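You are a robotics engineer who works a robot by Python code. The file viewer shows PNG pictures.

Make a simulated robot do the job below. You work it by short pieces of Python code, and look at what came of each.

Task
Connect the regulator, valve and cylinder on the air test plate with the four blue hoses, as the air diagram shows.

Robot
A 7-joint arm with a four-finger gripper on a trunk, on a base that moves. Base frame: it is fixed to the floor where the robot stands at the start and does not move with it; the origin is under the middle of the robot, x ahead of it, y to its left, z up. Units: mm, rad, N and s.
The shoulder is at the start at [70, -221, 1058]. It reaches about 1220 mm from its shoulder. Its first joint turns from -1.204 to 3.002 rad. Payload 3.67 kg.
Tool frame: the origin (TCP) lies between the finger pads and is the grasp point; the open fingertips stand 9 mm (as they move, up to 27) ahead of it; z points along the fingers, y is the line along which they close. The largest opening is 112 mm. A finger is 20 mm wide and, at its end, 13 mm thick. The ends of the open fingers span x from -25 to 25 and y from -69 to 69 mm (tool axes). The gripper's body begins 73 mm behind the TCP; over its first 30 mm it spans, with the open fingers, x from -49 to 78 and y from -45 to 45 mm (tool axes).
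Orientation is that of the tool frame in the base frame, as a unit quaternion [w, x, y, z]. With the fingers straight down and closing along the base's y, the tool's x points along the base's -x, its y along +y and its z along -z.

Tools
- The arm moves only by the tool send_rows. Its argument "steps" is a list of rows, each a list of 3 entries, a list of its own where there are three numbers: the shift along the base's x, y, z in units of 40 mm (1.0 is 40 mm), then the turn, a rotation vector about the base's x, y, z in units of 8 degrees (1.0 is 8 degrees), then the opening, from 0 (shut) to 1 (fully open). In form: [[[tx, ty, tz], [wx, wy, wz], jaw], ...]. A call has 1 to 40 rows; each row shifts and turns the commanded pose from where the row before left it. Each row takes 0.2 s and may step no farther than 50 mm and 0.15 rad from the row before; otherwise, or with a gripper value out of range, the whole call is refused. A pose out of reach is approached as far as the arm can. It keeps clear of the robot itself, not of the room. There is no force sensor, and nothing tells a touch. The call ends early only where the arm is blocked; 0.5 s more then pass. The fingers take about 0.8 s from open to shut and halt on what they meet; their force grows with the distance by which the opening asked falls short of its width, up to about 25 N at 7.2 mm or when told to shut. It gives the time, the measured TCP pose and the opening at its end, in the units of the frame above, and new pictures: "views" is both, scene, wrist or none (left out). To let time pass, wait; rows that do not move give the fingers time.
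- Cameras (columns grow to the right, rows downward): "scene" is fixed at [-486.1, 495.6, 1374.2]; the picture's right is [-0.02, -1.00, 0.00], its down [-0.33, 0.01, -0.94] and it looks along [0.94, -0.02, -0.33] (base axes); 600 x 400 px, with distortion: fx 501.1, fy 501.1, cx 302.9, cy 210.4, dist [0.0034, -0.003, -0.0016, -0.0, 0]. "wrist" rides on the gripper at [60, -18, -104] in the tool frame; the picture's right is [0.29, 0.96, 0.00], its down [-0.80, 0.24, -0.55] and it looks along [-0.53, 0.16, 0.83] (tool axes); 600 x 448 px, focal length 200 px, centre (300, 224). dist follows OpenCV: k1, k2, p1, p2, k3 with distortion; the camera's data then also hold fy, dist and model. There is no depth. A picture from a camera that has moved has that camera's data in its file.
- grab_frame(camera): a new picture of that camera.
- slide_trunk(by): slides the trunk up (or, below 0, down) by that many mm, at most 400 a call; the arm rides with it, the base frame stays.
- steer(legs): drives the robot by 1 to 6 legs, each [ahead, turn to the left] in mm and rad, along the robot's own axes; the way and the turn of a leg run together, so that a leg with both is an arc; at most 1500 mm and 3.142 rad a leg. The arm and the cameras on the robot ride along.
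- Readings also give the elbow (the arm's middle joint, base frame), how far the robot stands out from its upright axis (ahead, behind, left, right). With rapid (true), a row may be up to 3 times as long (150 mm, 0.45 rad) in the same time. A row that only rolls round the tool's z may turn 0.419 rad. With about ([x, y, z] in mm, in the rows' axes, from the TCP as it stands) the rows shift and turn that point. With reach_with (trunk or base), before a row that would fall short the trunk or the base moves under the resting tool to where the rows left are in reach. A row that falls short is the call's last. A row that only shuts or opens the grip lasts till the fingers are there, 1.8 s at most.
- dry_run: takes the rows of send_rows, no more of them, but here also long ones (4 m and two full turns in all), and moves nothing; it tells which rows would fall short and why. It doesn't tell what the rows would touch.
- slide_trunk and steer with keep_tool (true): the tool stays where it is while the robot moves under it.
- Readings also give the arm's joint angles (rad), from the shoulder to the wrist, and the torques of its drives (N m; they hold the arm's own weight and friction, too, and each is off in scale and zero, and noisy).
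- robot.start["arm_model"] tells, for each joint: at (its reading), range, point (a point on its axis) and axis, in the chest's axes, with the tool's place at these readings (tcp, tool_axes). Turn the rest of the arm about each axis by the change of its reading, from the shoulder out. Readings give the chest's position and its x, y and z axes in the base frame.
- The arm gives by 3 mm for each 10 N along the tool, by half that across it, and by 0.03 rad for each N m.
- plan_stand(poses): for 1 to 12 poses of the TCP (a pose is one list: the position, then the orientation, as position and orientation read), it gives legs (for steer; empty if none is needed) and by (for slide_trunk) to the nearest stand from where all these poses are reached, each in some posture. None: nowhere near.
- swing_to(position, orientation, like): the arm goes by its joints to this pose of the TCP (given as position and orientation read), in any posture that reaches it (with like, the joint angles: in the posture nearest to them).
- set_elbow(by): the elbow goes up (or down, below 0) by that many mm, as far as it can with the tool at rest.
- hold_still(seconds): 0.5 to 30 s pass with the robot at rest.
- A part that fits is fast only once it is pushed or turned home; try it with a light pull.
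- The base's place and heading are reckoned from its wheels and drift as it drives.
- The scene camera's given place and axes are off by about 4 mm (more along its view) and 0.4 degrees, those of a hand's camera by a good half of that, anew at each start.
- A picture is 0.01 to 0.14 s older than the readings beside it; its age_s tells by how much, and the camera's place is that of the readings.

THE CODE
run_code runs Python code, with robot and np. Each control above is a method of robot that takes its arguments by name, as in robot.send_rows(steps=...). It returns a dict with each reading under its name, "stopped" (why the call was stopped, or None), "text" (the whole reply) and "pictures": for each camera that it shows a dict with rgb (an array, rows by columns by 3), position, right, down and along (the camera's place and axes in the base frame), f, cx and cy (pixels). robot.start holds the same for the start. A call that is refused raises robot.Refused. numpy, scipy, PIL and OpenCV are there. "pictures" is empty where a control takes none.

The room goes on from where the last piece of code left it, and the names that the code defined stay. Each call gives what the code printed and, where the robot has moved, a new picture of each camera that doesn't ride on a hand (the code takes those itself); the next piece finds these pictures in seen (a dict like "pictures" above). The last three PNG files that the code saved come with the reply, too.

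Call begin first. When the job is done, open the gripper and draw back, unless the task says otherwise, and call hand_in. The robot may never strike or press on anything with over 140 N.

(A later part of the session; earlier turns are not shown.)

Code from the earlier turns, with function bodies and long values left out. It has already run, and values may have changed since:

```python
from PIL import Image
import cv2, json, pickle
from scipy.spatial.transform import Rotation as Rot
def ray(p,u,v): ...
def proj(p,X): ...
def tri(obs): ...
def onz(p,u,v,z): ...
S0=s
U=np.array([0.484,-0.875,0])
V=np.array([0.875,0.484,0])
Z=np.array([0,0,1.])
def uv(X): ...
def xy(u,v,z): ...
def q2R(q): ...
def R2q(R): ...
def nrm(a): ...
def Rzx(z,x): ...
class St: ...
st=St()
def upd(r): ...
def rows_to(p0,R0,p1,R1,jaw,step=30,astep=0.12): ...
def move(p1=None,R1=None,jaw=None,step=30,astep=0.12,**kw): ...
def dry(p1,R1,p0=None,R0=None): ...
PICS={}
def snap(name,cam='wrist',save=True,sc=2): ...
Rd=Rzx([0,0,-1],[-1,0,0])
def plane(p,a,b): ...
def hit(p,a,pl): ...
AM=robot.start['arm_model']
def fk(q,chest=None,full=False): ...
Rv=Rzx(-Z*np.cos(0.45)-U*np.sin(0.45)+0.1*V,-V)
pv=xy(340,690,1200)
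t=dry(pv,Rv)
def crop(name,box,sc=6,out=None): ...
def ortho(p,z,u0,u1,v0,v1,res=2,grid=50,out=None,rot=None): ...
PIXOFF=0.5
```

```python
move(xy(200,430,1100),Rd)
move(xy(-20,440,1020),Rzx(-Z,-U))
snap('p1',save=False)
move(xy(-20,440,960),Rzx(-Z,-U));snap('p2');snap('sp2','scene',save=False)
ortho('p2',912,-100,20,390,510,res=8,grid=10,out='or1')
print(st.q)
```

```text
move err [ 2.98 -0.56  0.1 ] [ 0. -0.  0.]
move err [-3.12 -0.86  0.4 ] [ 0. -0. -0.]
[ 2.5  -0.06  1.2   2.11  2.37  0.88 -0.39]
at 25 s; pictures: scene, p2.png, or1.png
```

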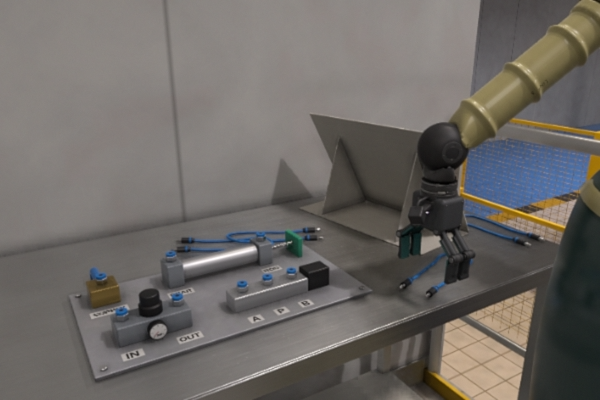

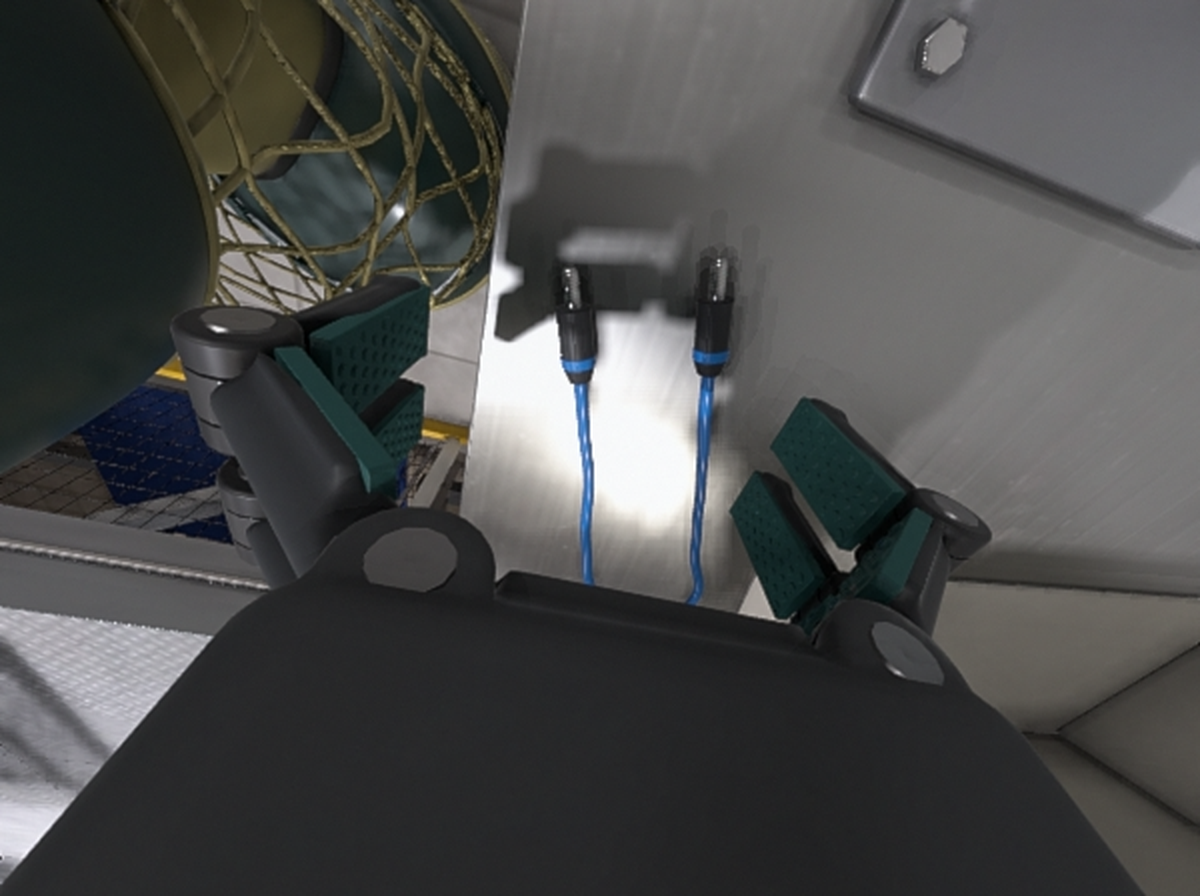

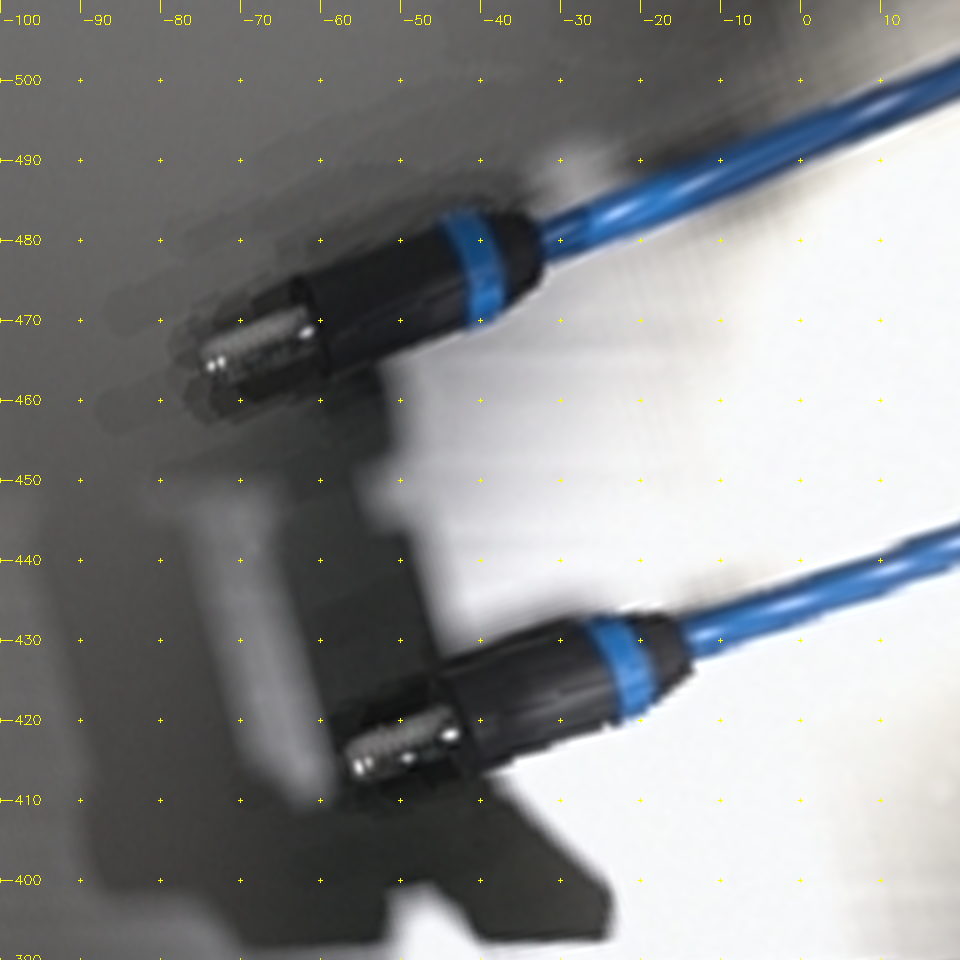

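```python
move(xy(-20,440,1100),Rzx(-Z,-U))
pp=np.array([-60,430,1230]);Rr=Rzx(-Z,[-1,0,0])
print(dry([200,430,1230],Rr));move([200,430,1230],Rr)
print(dry(pp,Rr))
def grip(j,n=1):
    st.jaw=j
    return upd(robot.send_rows(steps=[[[0,0,0],[0,0,0],float(j)]]*n))
move(pp,Rr)
ims=[]
for j in (0.3,0.116):
    grip(j,3);print(st.gap,st.p)
    snap(f'g{j}','scene',save=False);snap(f'gw{j}',save=(j<0.2))
    c=proj(PICS[f'g{j}'],st.p).astype(int);ims.append(np.array(crop(f'g{j}',(c[0]-80,c[1]-120,c[0]+80,c[1]+60),4,'tmp')))
Image.fromarray(np.hstack(ims)).save('tmp.png')
```

```text
move err [-0.82  1.84 -3.1 ] [ 0. -0. -0.]
would fall short: row 4 (row 4: the arm would meet the robot's body; short by 44.0 mm and 0.175 rad; no clear posture reaches the last pose from here; it does with the base -100.0 mm ahead and 0.0 to the left; it does with the tool turned by [0.192, 0.192, 0.0] rad about the base axes; with reach_with the robot looks for a place from which the rows are in reach)
move err [ 29.7 -30.8 -18.8] [-0.01  0.   -0.15]
would fall short: row 2, 3 (row 2: the arm would meet the robot's body; short by 81.0 mm and 0.035 rad; no clear posture reaches the last pose from here; it does with the base -300.0 mm ahead and 0.0 to the left and the trunk moved by 150.0; it does with the tool turned by [0.367, 0.367, 0.0] rad about the base axes; with reach_with the robot looks for a place from which the rows are in reach)
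move err [170.7 -18.1 -10.5] [-0.    0.   -0.09]
33.6 [ 113.2  412.6 1218.9]
13.0 [ 112.9  412.6 1219.3]
at 33 s; pictures: scene, gw0.116.png, tmp.png
```

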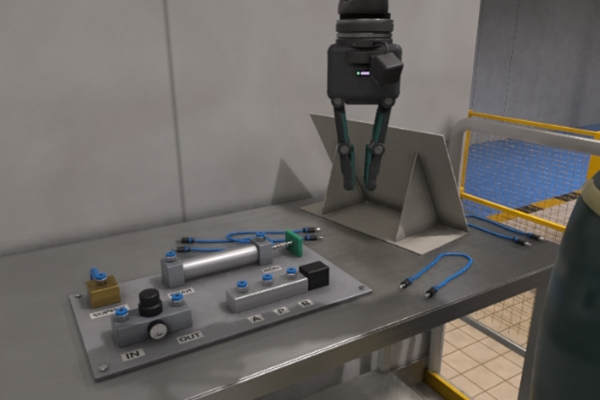

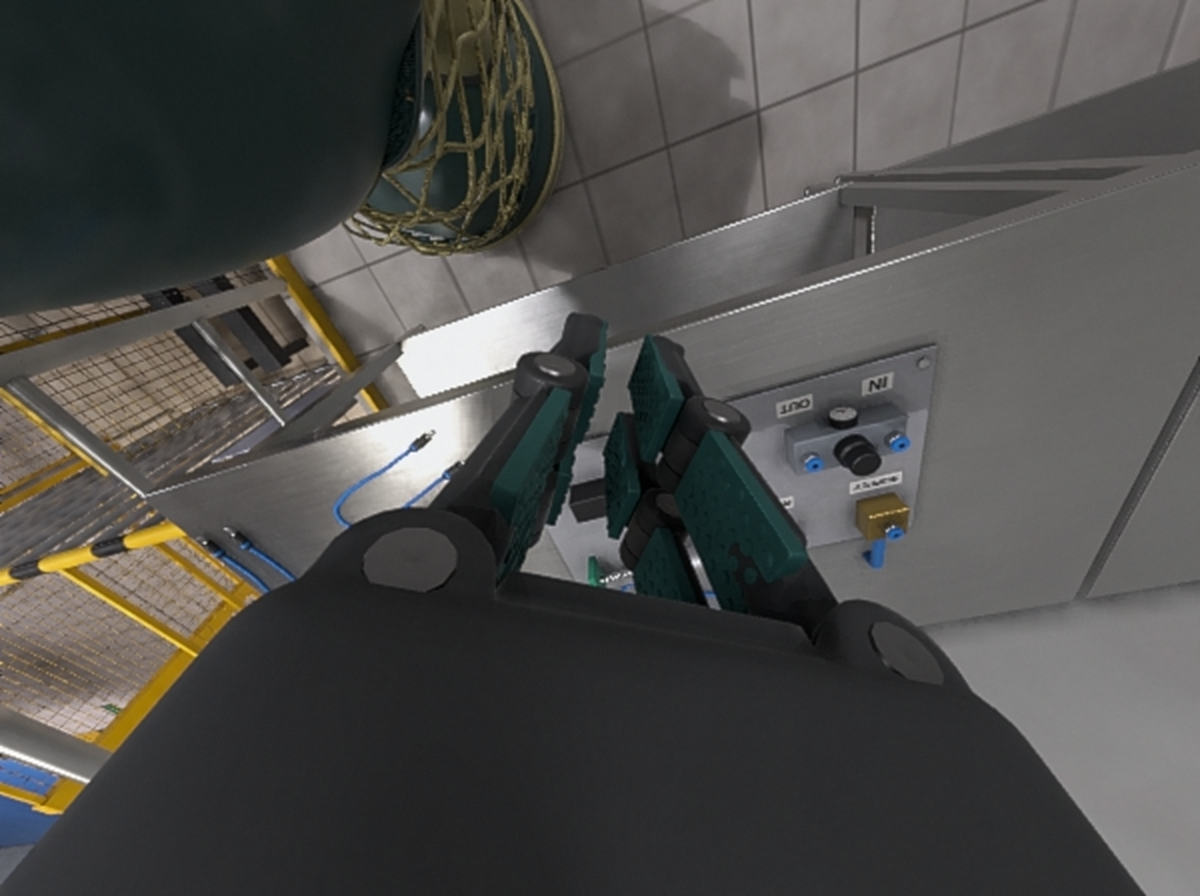

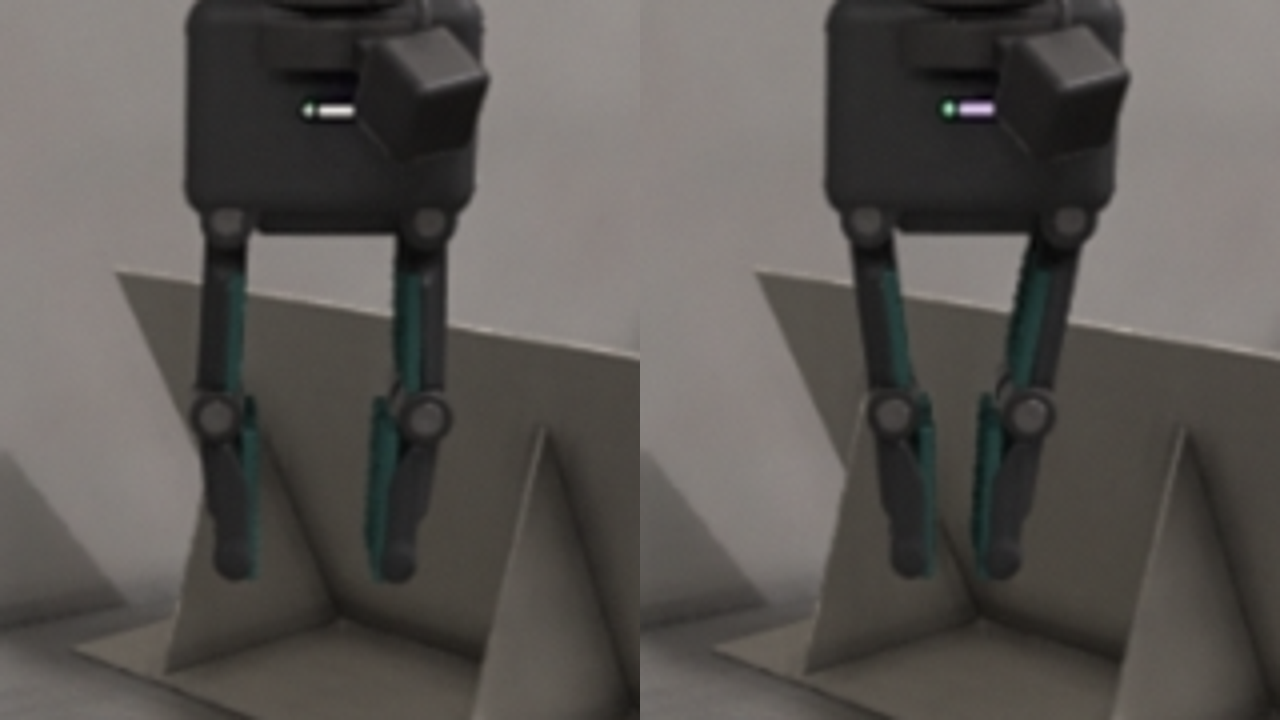

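```python
def toolcam(p):
    R=p['tR'];q=dict(p);q['position']=R.T@(p['position']-p['tp'])
    for k in('right','down','along'):q[k]=R.T@p[k]
    return q
for n in ['o1','o2','d1','p2','gw0.116']:
    q=toolcam(PICS[n]);print(n,q['position'],np.round(q['right'],4).tolist(),np.round(q['along'],4).tolist(),q['f'])
q=toolcam(PICS['gw0.116'])
for a in [(646,337),(628,383),(617,413),(604,460),(668,402),(645,465)]:
    print(hit(q,(a[0]/2,a[1]/2),(np.array([0,6.5,0]),np.array([0,1.,0]))))
q=toolcam(PICS['p2'])
for a in [(803,399),(772,446),(757,473),(730,510)]:
    print('R',hit(q,(a[0]/2,a[1]/2),(np.array([0,56.1,0]),np.array([0,1.,0]))))
for a in [(429,286),(427,352),(423,385),(421,438)]:
    print('L',hit(q,(a[0]/2,a[1]/2),(np.array([0,-56.1,0]),np.array([0,1.,0]))))
P=np.array(AM['point']);print(np.linalg.norm(P[3]-P[1]),np.linalg.norm(P[5]-P[3]))
crop('gw0.116',(250,130,400,300),7)
```

```text
o1 [  61.42  -18.09 -104.09] [0.2888, 0.9574, 0.0024] [-0.531, 0.1581, 0.8324] 199.7
o2 [  61.3   -16.49 -103.57] [0.2892, 0.9573, 0.0019] [-0.5285, 0.158, 0.8341] 199.7
d1 [  60.41  -17.02 -105.  ] [0.2866, 0.958, 0.0022] [-0.5317, 0.1573, 0.8322] 199.7
p2 [  62.63  -19.32 -105.07] [0.2877, 0.9578, 0.0001] [-0.5294, 0.1589, 0.8334] 199.7
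gw0.116 [  62.2   -19.4  -105.84] [0.2861, 0.9582, -0.0015] [-0.5302, 0.1597, 0.8327] 199.7
[27.24  6.5  19.35]
[ 9.88  6.5  21.12]
[-2.39  6.5  21.18]
[-18.74   6.5   13.96]
[ 28.05   6.5  -27.29]
[ 12.6    6.5  -30.41]
R [27.73 56.1   5.23]
R [ 9.53 56.1   5.55]
R [-1.25 56.1   4.4 ]
R [-20.47  56.1    5.96]
L [ 27.92 -56.1    6.57]
L [  8.42 -56.1    8.26]
L [ -1.75 -56.1    6.54]
L [-22.33 -56.1    7.69]
521.3269991090045 481.3264796372624
at 33 s; pictures: gw0.116_c.png
```

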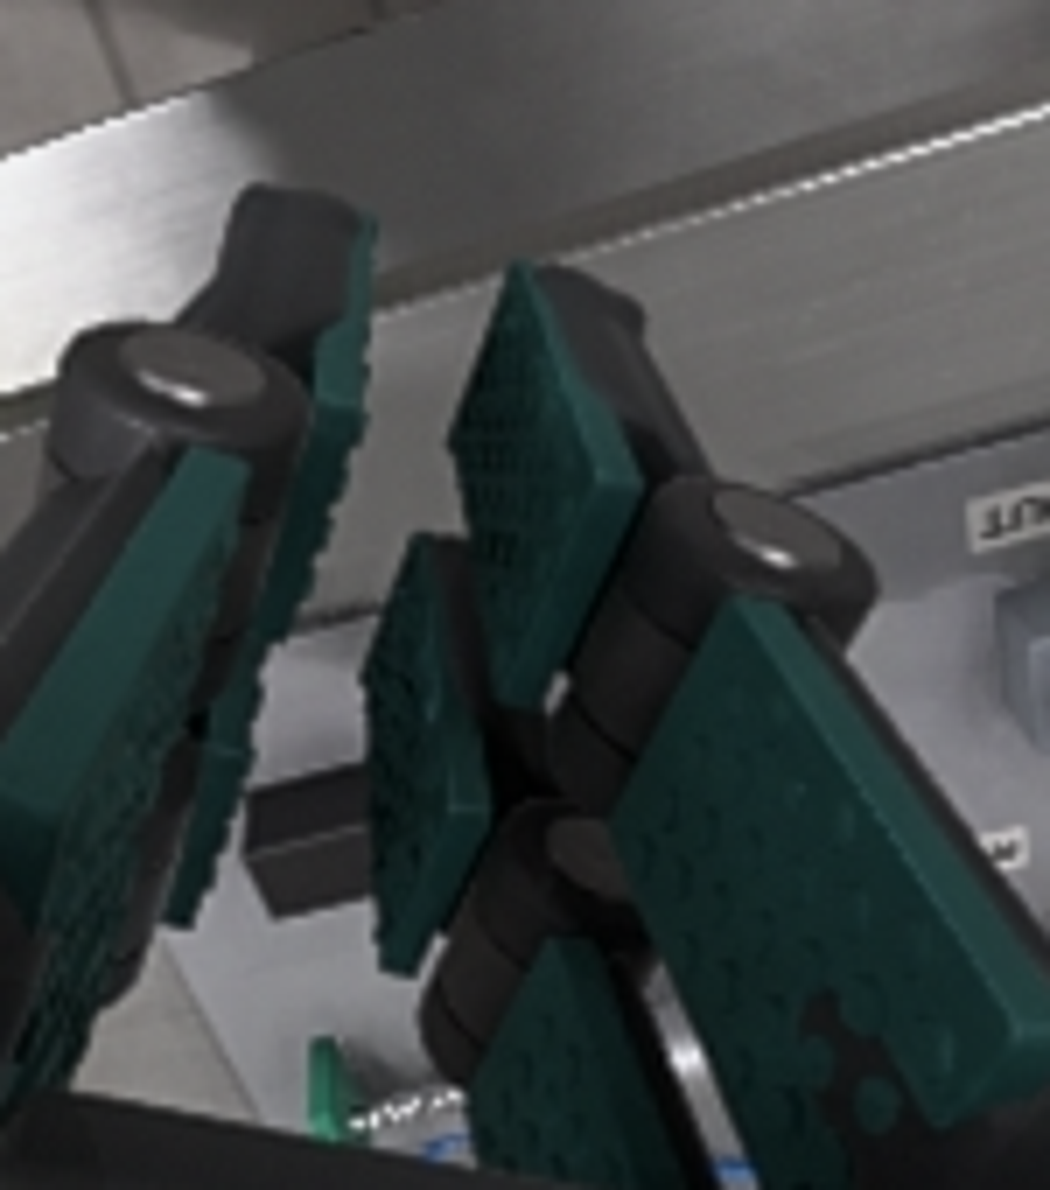

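```python
st.cp=None
def move(p1=None,R1=None,jaw=None,step=30,astep=0.12,check=True,quiet=False,**kw):
    if p1 is None:p1=st.p
    if R1 is None:R1=st.R
    p1=np.array(p1,float)
    if jaw is not None: st.jaw=jaw
    if check:
        t=robot.dry_run(steps=rows_to(st.p,st.R,p1,R1,st.jaw,max(step,40),max(astep,0.14)))['text']
        if not t.startswith('every'): raise RuntimeError('dry: '+t)
    rows=rows_to(st.p,st.R,p1,R1,st.jaw,step,astep)
    for i in range(0,len(rows),40):
        r=upd(robot.send_rows(steps=rows[i:i+40],**kw))
        if r['stopped']:raise RuntimeError('stopped '+str(r['stopped']))
    e=st.p-p1;ea=Rot.from_matrix(st.R@R1.T).as_rotvec()
    if not quiet and (np.linalg.norm(e)>4 or np.linalg.norm(ea)>0.02): print('move err',e,ea)
    return r
grip(1.0)
move([260,430,1300],Rr)
Rb=Rzx([-0.7,0.1,-0.7],[-1,0,0])
try:
    move([200,440,1330],Rb);snap('back')
except RuntimeError as e: print(e)
print(st.q,st.r['elbow'])
```

```text
Traceback (most recent call last):
  File "code13", line 19, in <module>
    move([260,430,1300],Rr)
    ~~~~^^^^^^^^^^^^^^^^^^^
  File "code13", line 10, in move
    if not t.startswith('every'): raise RuntimeError('dry: '+t)
                                  ^^^^^^^^^^^^^^^^^^^^^^^^^^^^^
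RuntimeError: dry: would fall short: row 5 (row 5: the arm would meet the robot's body; short by 22.0 mm and 0.017 rad; no clear posture reaches the last pose from here; it does with the base -100.0 mm ahead and 0.0 to the left and the trunk moved by 150.0; it does with the tool turned by [0.192, 0.192, 0.0] rad about the base axes; with reach_with the robot looks for a place from which the rows are in reach)
at 34 s; pictures: scene
```

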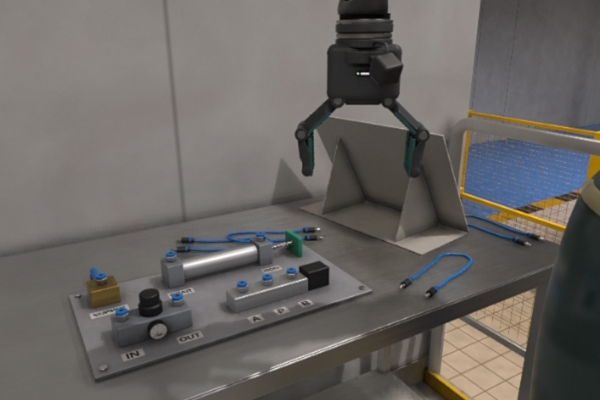

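```python
move([380,330,1290],Rr)
for pp,Rb in [([330,400,1330],Rzx([-0.6,0.1,-0.7],[-1,0,0])),([350,350,1300],Rzx([-0.5,0.2,-0.8],[-1,0,0])),([330,300,1300],Rzx([-0.4,0.3,-0.8],[-1,0,0]))]:
    try:
        move(pp,Rb);snap('back');break
    except RuntimeError as e: print(e)
print(st.q,st.r['elbow'])
```

```text
[ 2.12 -0.22  1.91  1.29  2.73  1.63 -1.38] [491.2, -74.7, 1328.6]
at 38 s; pictures: scene, back.png
```

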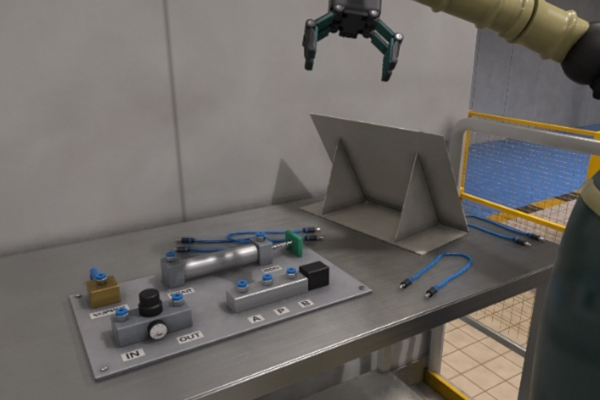

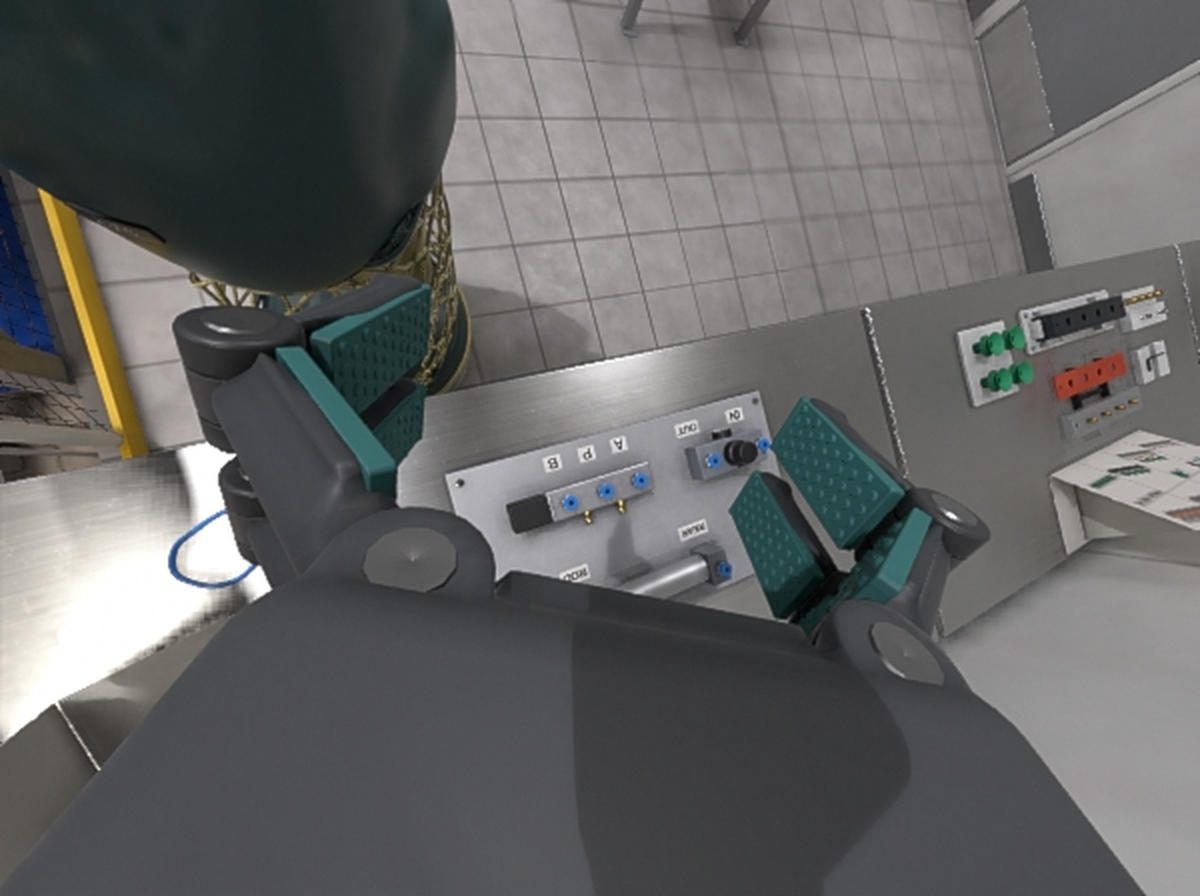

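```python
upd(robot.steer(legs=[[0,1.0]]));print(st.r['text'])
snap('back')
p=PICS['back'];im=p['rgb'].copy()
for t in np.linspace(0,6.28,60):
    c=proj(p,[-228+310*np.cos(t),102+310*np.sin(t),0]);cv2.circle(im,(int(c[0]),int(c[1])),1,(255,0,0),-1)
Image.fromarray(im).resize((1200,896)).save('back.png')
```

```text
t: 41.0
position: [-161.7, 494.9, 1326.3]
orientation: [-0.334, -0.472, 0.809, -0.105]
finger_gap: 111.6
joint angles: [2.115, -0.218, 1.908, 1.292, 2.733, 1.634, -1.381]
joint torques: [35.57, 12.19, 15.35, -6.93, 1.3, -0.51, -0.01]
elbow: [327.6, 372.5, 1327.1]
trunk travel left (down, up): [-507.0, 333.0]
robot x, y, heading: [3.1, 0.9, 1.005]
stands out: [582.0, 280.0, 477.0, 301.0]
chest position: [0.2, 1.3, 1059.0]
chest axes: [[0.5361, 0.8442, -0.0003], [-0.8442, 0.5361, -0.0005], [-0.0002, 0.0005, 1.0]]
at 41 s; pictures: scene, back.png
```

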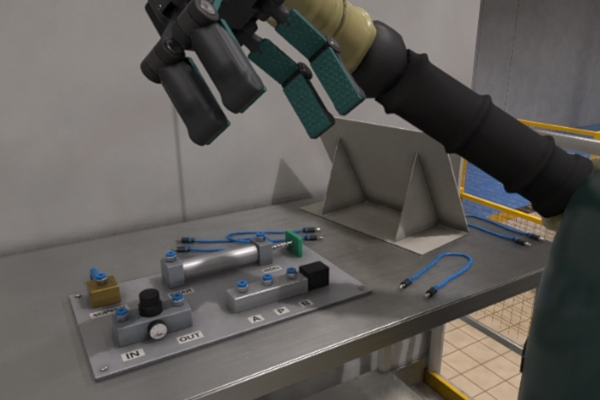

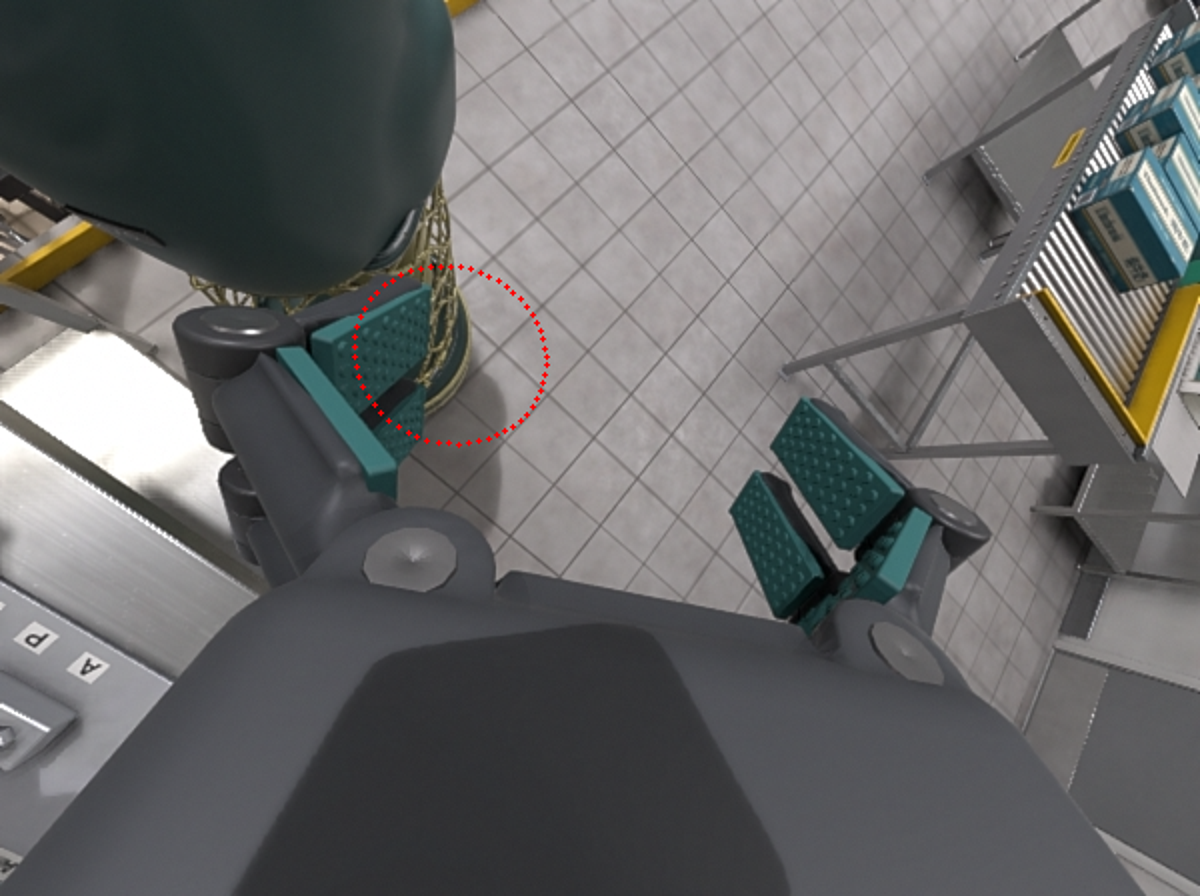

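```python
h=1.005
Rh=Rot.from_euler('z',h).as_matrix()
move(Rh@np.array([480,170,1320]),Rh@Rd)
print(st.q,st.r['elbow'],st.r['stands out'])
upd(robot.steer(legs=[[0,-1.005-0.42],[-250,0],[0,0.42+1.05]]));print(st.r['text'])
```

```text
[ 2.3   0.2   1.74  1.62  2.33  1.81 -1.57] [484.7, 220.5, 1407.7] [553.0, 280.0, 300.0, 367.0]
t: 53.1
position: [-166.6, 603.0, 1320.8]
orientation: [0.0, -0.519, 0.855, -0.003]
finger_gap: 111.6
joint angles: [2.304, 0.202, 1.738, 1.614, 2.327, 1.808, -1.571]
joint torques: [34.51, 2.84, 13.43, -10.15, 0.26, -0.16, -0.04]
elbow: [232.2, 368.8, 1409.7]
trunk travel left (down, up): [-507.0, 333.0]
robot x, y, heading: [-236.7, 99.2, 1.096]
stands out: [554.0, 280.0, 300.0, 367.0]
chest position: [-234.4, 101.2, 1058.3]
chest axes: [[0.4581, 0.8889, -0.0001], [-0.8889, 0.4581, 0.0003], [0.0003, -0.0001, 1.0]]
at 53 s; pictures: scene
```

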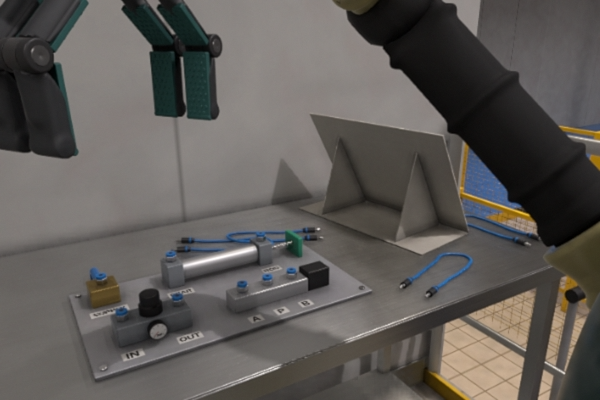

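```python
def dirv(deg): # bearing in the table frame: 0=+u, 90=+v
    a=np.radians(deg);return np.cos(a)*U+np.sin(a)*V
def Rins(dd,tilt=45):
    d=dirv(dd);t=np.radians(tilt);return Rzx(-Z*np.cos(t)-d*np.sin(t),d*np.cos(t)-Z*np.sin(t))
def snap(name,cam='wrist',save=False,sc=2):
    r=robot.grab_frame(camera=cam);p=dict(r['pictures'][cam]);p['tp']=st.p.copy();p['tR']=st.R.copy();p['gap']=st.gap;p['q']=st.q.copy();p['fk']=fk(st.q);PICS[name]=p
    if save:
        h,w=p['rgb'].shape[:2];Image.fromarray(p['rgb']).resize((w*sc,h*sc),Image.LANCZOS).save(name+'.png')
    return p
move(xy(-380,560,1200),Rins(-70,0))
views=[((-380,640,1150),-70,0),((-320,600,1030),-70,0),((-520,600,1040),-90,0),((-520,740,1040),-90,0),((-350,740,1040),-70,0),((-320,540,1020),-60,45),((-520,550,1040),-70,45)]
for i,(c,dd,t) in enumerate(views):
    try:
        move(xy(*c),Rins(dd,t));snap(f'c{i}',save=i in(1,5));print(i,st.q,uv(st.r['elbow']))
    except RuntimeError as e: print(i,e)
```

```text
0 [ 2.18  0.82  1.29  1.56  1.98  1.75 -2.18] [  62.91  485.59 1269.5 ]
1 [ 2.13  1.01  1.24  1.85  1.88  1.63 -2.1 ] [ 144.7   480.58 1210.7 ]
move err [-4.42 -2.5   5.  ] [-0.01  0.   -0.  ]
2 [ 2.06  0.62  1.25  1.56  1.97  1.56 -1.68] [ -47.84  509.72 1258.1 ]
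move err [ 2.98  2.54 -2.3 ] [-0.  0.  0.]
3 [ 1.98  0.54  1.23  1.15  1.94  1.6  -1.99] [ -97.62  514.97 1229.8 ]
4 [ 2.06  0.86  1.22  1.45  1.87  1.63 -2.35] [  67.04  506.28 1221.8 ]
move err [ 1.78 -2.26  3.7 ] [ 0.    0.01 -0.  ]
5 [ 2.17  1.23  1.22  2.39  1.12  1.31 -1.84] [ 239.47  440.16 1164.9 ]
move err [-2.37 -0.8  -5.  ] [-0. -0. -0.]
6 [ 2.09  0.71  1.25  2.08  1.14  1.43 -1.5 ] [  -0.75  503.33 1255.6 ]
at 70 s; pictures: scene, c1.png, c5.png
```

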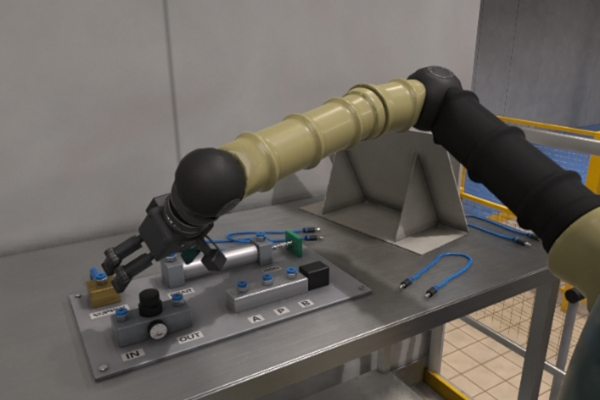

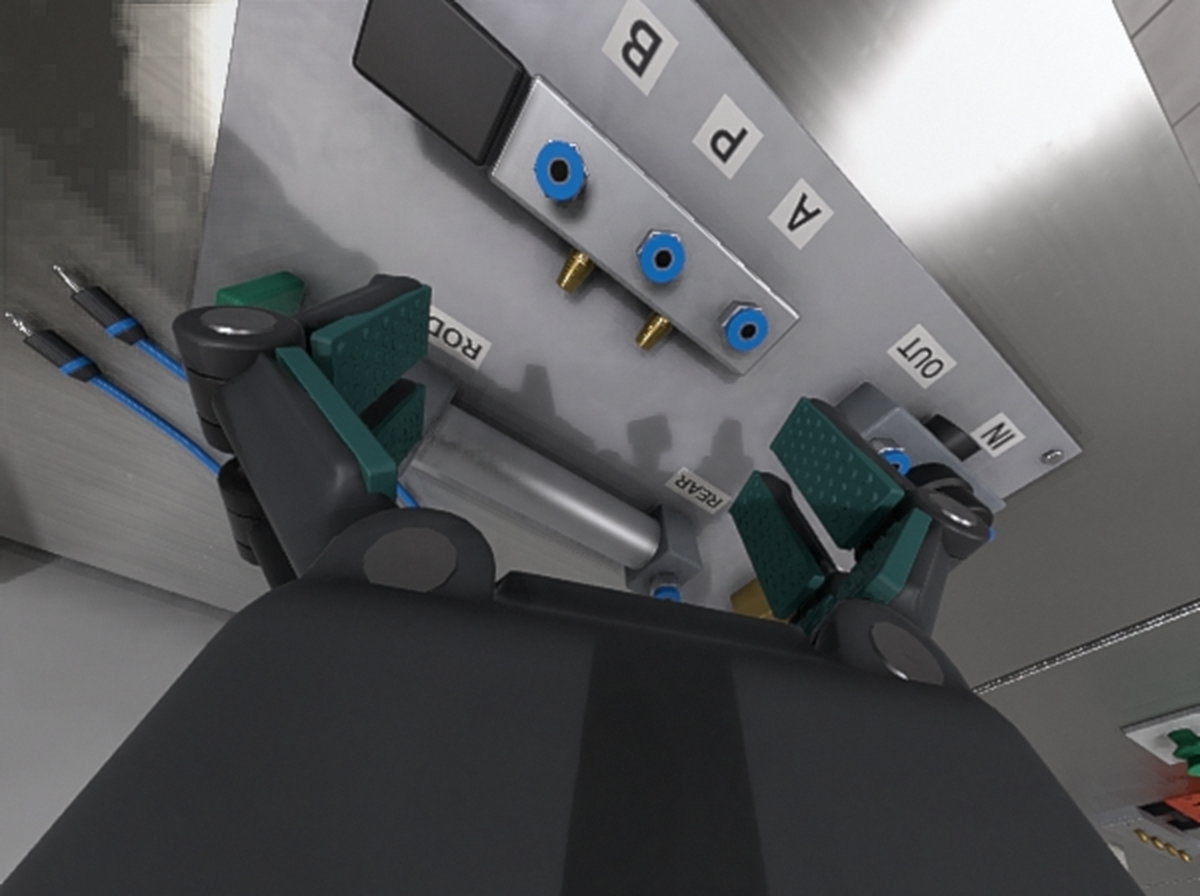

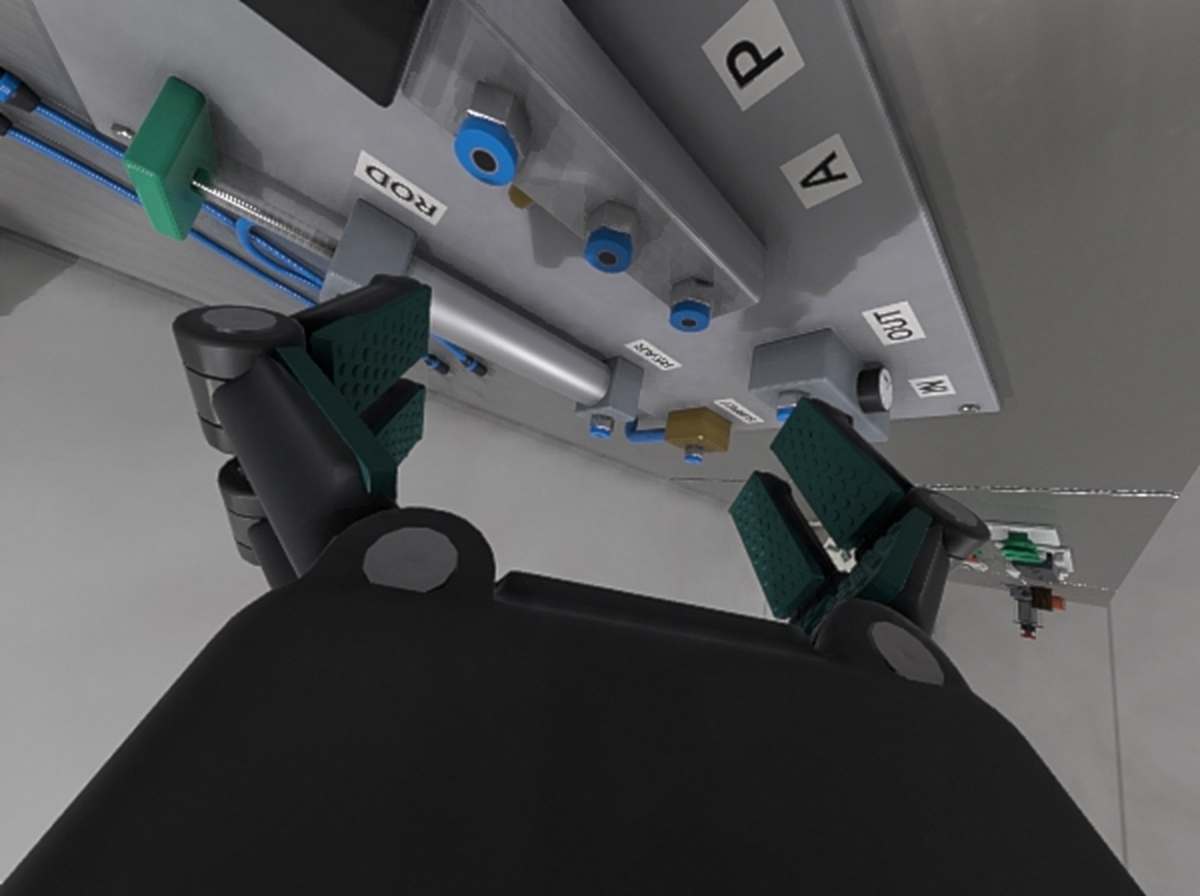

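```python
move(xy(-480,560,1100),Rins(-70,20))
upd(robot.slide_trunk(by=220));print(st.p,st.q,uv(st.r['elbow']))
upd(robot.set_elbow(by=80));print(st.p,st.q,uv(st.r['elbow']))
a=S0['rgb'].astype(int);b=snap('s1','scene')['rgb'].astype(int)
Image.fromarray(np.clip(128+2*(b-a),0,255).astype(np.uint8)).resize((1200,800)).save('diff.png')
```

```text
[ 256.9  691.5 1320.5] [ 2.12  0.75  1.37  1.85  1.66  1.54 -1.84] [  24.63  495.92 1482.3 ]
[ 258.6  691.9 1319.6] [ 2.34  0.69  1.07  1.85  1.79  1.36 -1.87] [  23.88  456.34 1562.7 ]
at 77 s; pictures: scene, diff.png
```

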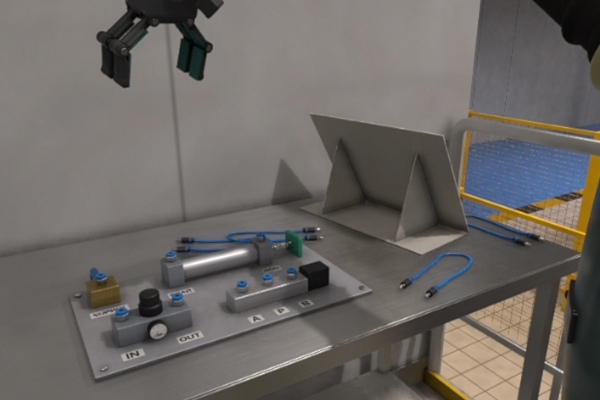

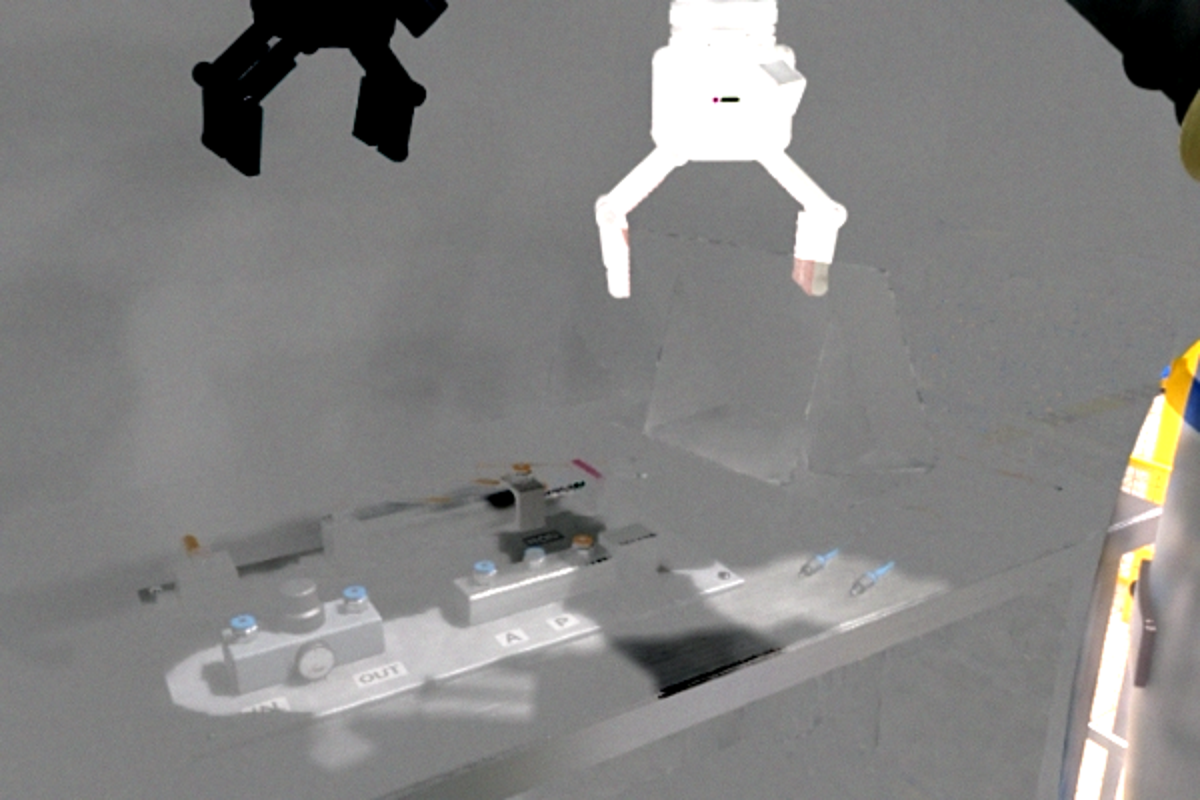

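```python
QR=np.array(AM['range'])
def ikstep(q,p,R,it=8):
    q=q.copy()
    for _ in range(it):
        pc,Rc,pts,axs=fk(q,full=True)
        e=np.r_[(p-pc)/300,Rot.from_matrix(R@Rc.T).as_rotvec()]
        if np.linalg.norm(e)<1e-3:break
        J=np.vstack([np.cross(axs,pc-pts).T/300,axs.T])
        m=np.minimum(q-QR[:,0],QR[:,1]-q);w=np.clip(m/0.35,0.02,1)
        dq=w*(J.T@np.linalg.solve((J*w)@J.T+1e-4*np.eye(6),e))
        q=np.clip(q+dq*min(1,0.3/np.abs(dq).max()),QR[:,0],QR[:,1])
    return q,np.linalg.norm(e)
# stand as point cloud (table frame)
sa,sb,sc_,sd=np.array([262,598,905.]),np.array([110,571,1175.]),np.array([195,990,905.]),np.array([42,965,1175.])
STAND=[(1-s)*((1-t)*sa+t*sb)+s*((1-t)*sc_+t*sd) for s in np.linspace(0,1,28) for t in np.linspace(0,1,22)]
STAND+=[(1-s)*np.array([72,566,908+t*190])+s*np.array([-8,968,908+t*190])+t*np.array([70,10,0]) for s in (0.17,0.8) for t in np.linspace(0,1,14)]
STAND=np.array([xy(*a) for a in STAND])
def segd(P,a,b):
    t=np.clip((P-a)@(b-a)/((b-a)@(b-a)),0,1);return np.linalg.norm(P-a-t[:,None]*(b-a),axis=1).min()
def armclear(q):
    pc,Rc,pts,axs=fk(q,full=True)
    cam=pc+Rc@np.array([68,-18,-110])
    d=min(segd(STAND,pts[1],pts[3])-60,segd(STAND,pts[3],pts[5])-55,segd(STAND,pts[5],pc-Rc[:,2]*100)-55,segd(STAND,pc,pc-Rc[:,2]*100)-45,segd(STAND,cam,cam+1)-28)
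    wall=1030-max(pts[3]@V+60,pts[5]@V+60,pc@V+70)
    return d,wall
def simpath(p1,R1,q=None,p0=None,R0=None):
    q=st.q.copy() if q is None else q.copy()
    if p0 is None:p0,R0=fk(q)
    rv=Rot.from_matrix(R1@R0.T).as_rotvec();n=int(max(1,np.linalg.norm(p1-p0)/50,np.linalg.norm(rv)/0.15))
    c=1e9;w=1e9;E=0
    for i in range(1,n+1):
        q,e=ikstep(q,p0+(p1-p0)*i/n,Rot.from_rotvec(rv*i/n).as_matrix()@R0);a,b=armclear(q);c=min(c,a);w=min(w,b);E=max(E,e)
    return q,c,w,E
_move=move
def move(p1=None,R1=None,minc=40,**kw):
    p1=st.p if p1 is None else np.array(p1,float);R1=st.R if R1 is None else R1
    q,c,w,E=simpath(p1,R1)
    if c<minc or w<20: raise RuntimeError(f'clearance stand {c:.0f} wall {w:.0f}')
    r=_move(p1,R1,**kw)
    a,b=armclear(st.q)
    if a<60: print('stand clearance',a)
    return r
views=[((-420,620,1130),-60,0),((-310,590,1025),-70,0),((-320,560,1030),-70,40),((-370,570,1040),-20,30),((-520,590,1040),-40,0),((-520,590,1045),-100,35),((-530,720,1040),-90,0),((-500,720,1050),-50,35),((-290,730,1040),-70,0),((-290,720,1050),-90,35),((-380,620,1100),-150,0),((-330,580,1040),-190,10),((-500,660,1070),-200,10)]
for i,(c,dd,t) in enumerate(views):
    try:
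        move(xy(*c),Rins(dd,t));snap(f'k{i}');print(i,st.q,uv(st.r['elbow']),armclear(st.q))
    except RuntimeError as e: print(i,e)
def sheet(names,out,cols=3,box=(0,0,600,330)):
    ims=[PICS[n]['rgb'][box[1]:box[3],box[0]:box[2]] for n in names]
    while len(ims)%cols: ims.append(ims[0]*0)
    Image.fromarray(np.vstack([np.hstack(ims[i:i+cols]) for i in range(0,len(ims),cols)])).save(out+'.png')
sheet([n for n in PICS if n[0]=='k'],'sheet')
```

```text
0 [ 2.09  0.78  1.    1.74  1.91  1.33 -2.27] [  37.01  505.29 1457.4 ] (np.float64(234.5931199500647), np.float64(339.85151824251284))
1 [ 2.08  0.99  0.86  1.97  1.72  1.21 -2.05] [ 135.84  494.51 1404.  ] (np.float64(160.79381261571697), np.float64(373.1938522787925))
move err [ 3.18  0.86 -3.1 ] [-0.01 -0.   -0.  ]
2 [ 2.08  1.05  0.78  2.33  0.77  1.18 -1.41] [ 168.37  481.43 1392.  ] (np.float64(146.73011774607113), np.float64(397.5035682988886))
3 [ 2.23  1.03  0.66  2.13  1.44  0.63 -2.68] [ 166.98  469.63 1431.7 ] (np.float64(166.08347644439536), np.float64(390.7974073966209))
4 [ 2.06  0.51  0.81  1.65  2.02  1.09 -2.57] [-100.34  506.53 1476.4 ] (np.float64(304.55091737995514), np.float64(369.6201985330629))
5 [ 2.25  0.21  0.53  1.86  1.5   0.97 -0.91] [-212.16  423.38 1573.6 ] (np.float64(430.7002205672666), np.float64(371.120158117502))
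6 [ 1.97  0.47  0.81  1.3   2.1   1.16 -1.98] [-131.47  513.47 1439.2 ] (np.float64(294.1749217466404), np.float64(238.51448599110017))
7 [ 2.15  0.62  0.62  1.75  1.3   0.57 -1.96] [ -33.04  500.73 1491.4 ] (np.float64(287.3247923507831), np.float64(241.9886376950908))
8 [ 2.19  0.83  0.59  1.62  2.01  1.1  -2.42] [  76.1   490.64 1468.1 ] (np.float64(216.29299696938563), np.float64(231.42744492975896))
move err [-2.14  3.57 -2.8 ] [0. 0. 0.]
9 [ 2.35  0.75  0.38  1.97  1.16  0.87 -1.29] [  61.69  466.85 1529.8 ] (np.float64(250.09722375245298), np.float64(239.7509094322404))
10 [ 2.3   0.71  0.63  1.8   2.05  1.1  -0.79] [  31.31  471.42 1529.6 ] (np.float64(302.5093084240954), np.float64(338.96275409642806))
11 [ 2.33  0.6   0.44  1.9   2.08  1.04 -0.06] [ -10.22  467.2  1556.9 ] (np.float64(319.11752020783666), np.float64(381.0567483894906))
12 [ 2.13  0.37  0.6   1.42  2.3   1.21 -0.06] [-156.1   478.87 1511.1 ] (np.float64(361.16176331747533), np.float64(296.5602277560298))
at 104 s; pictures: scene, sheet.png
```

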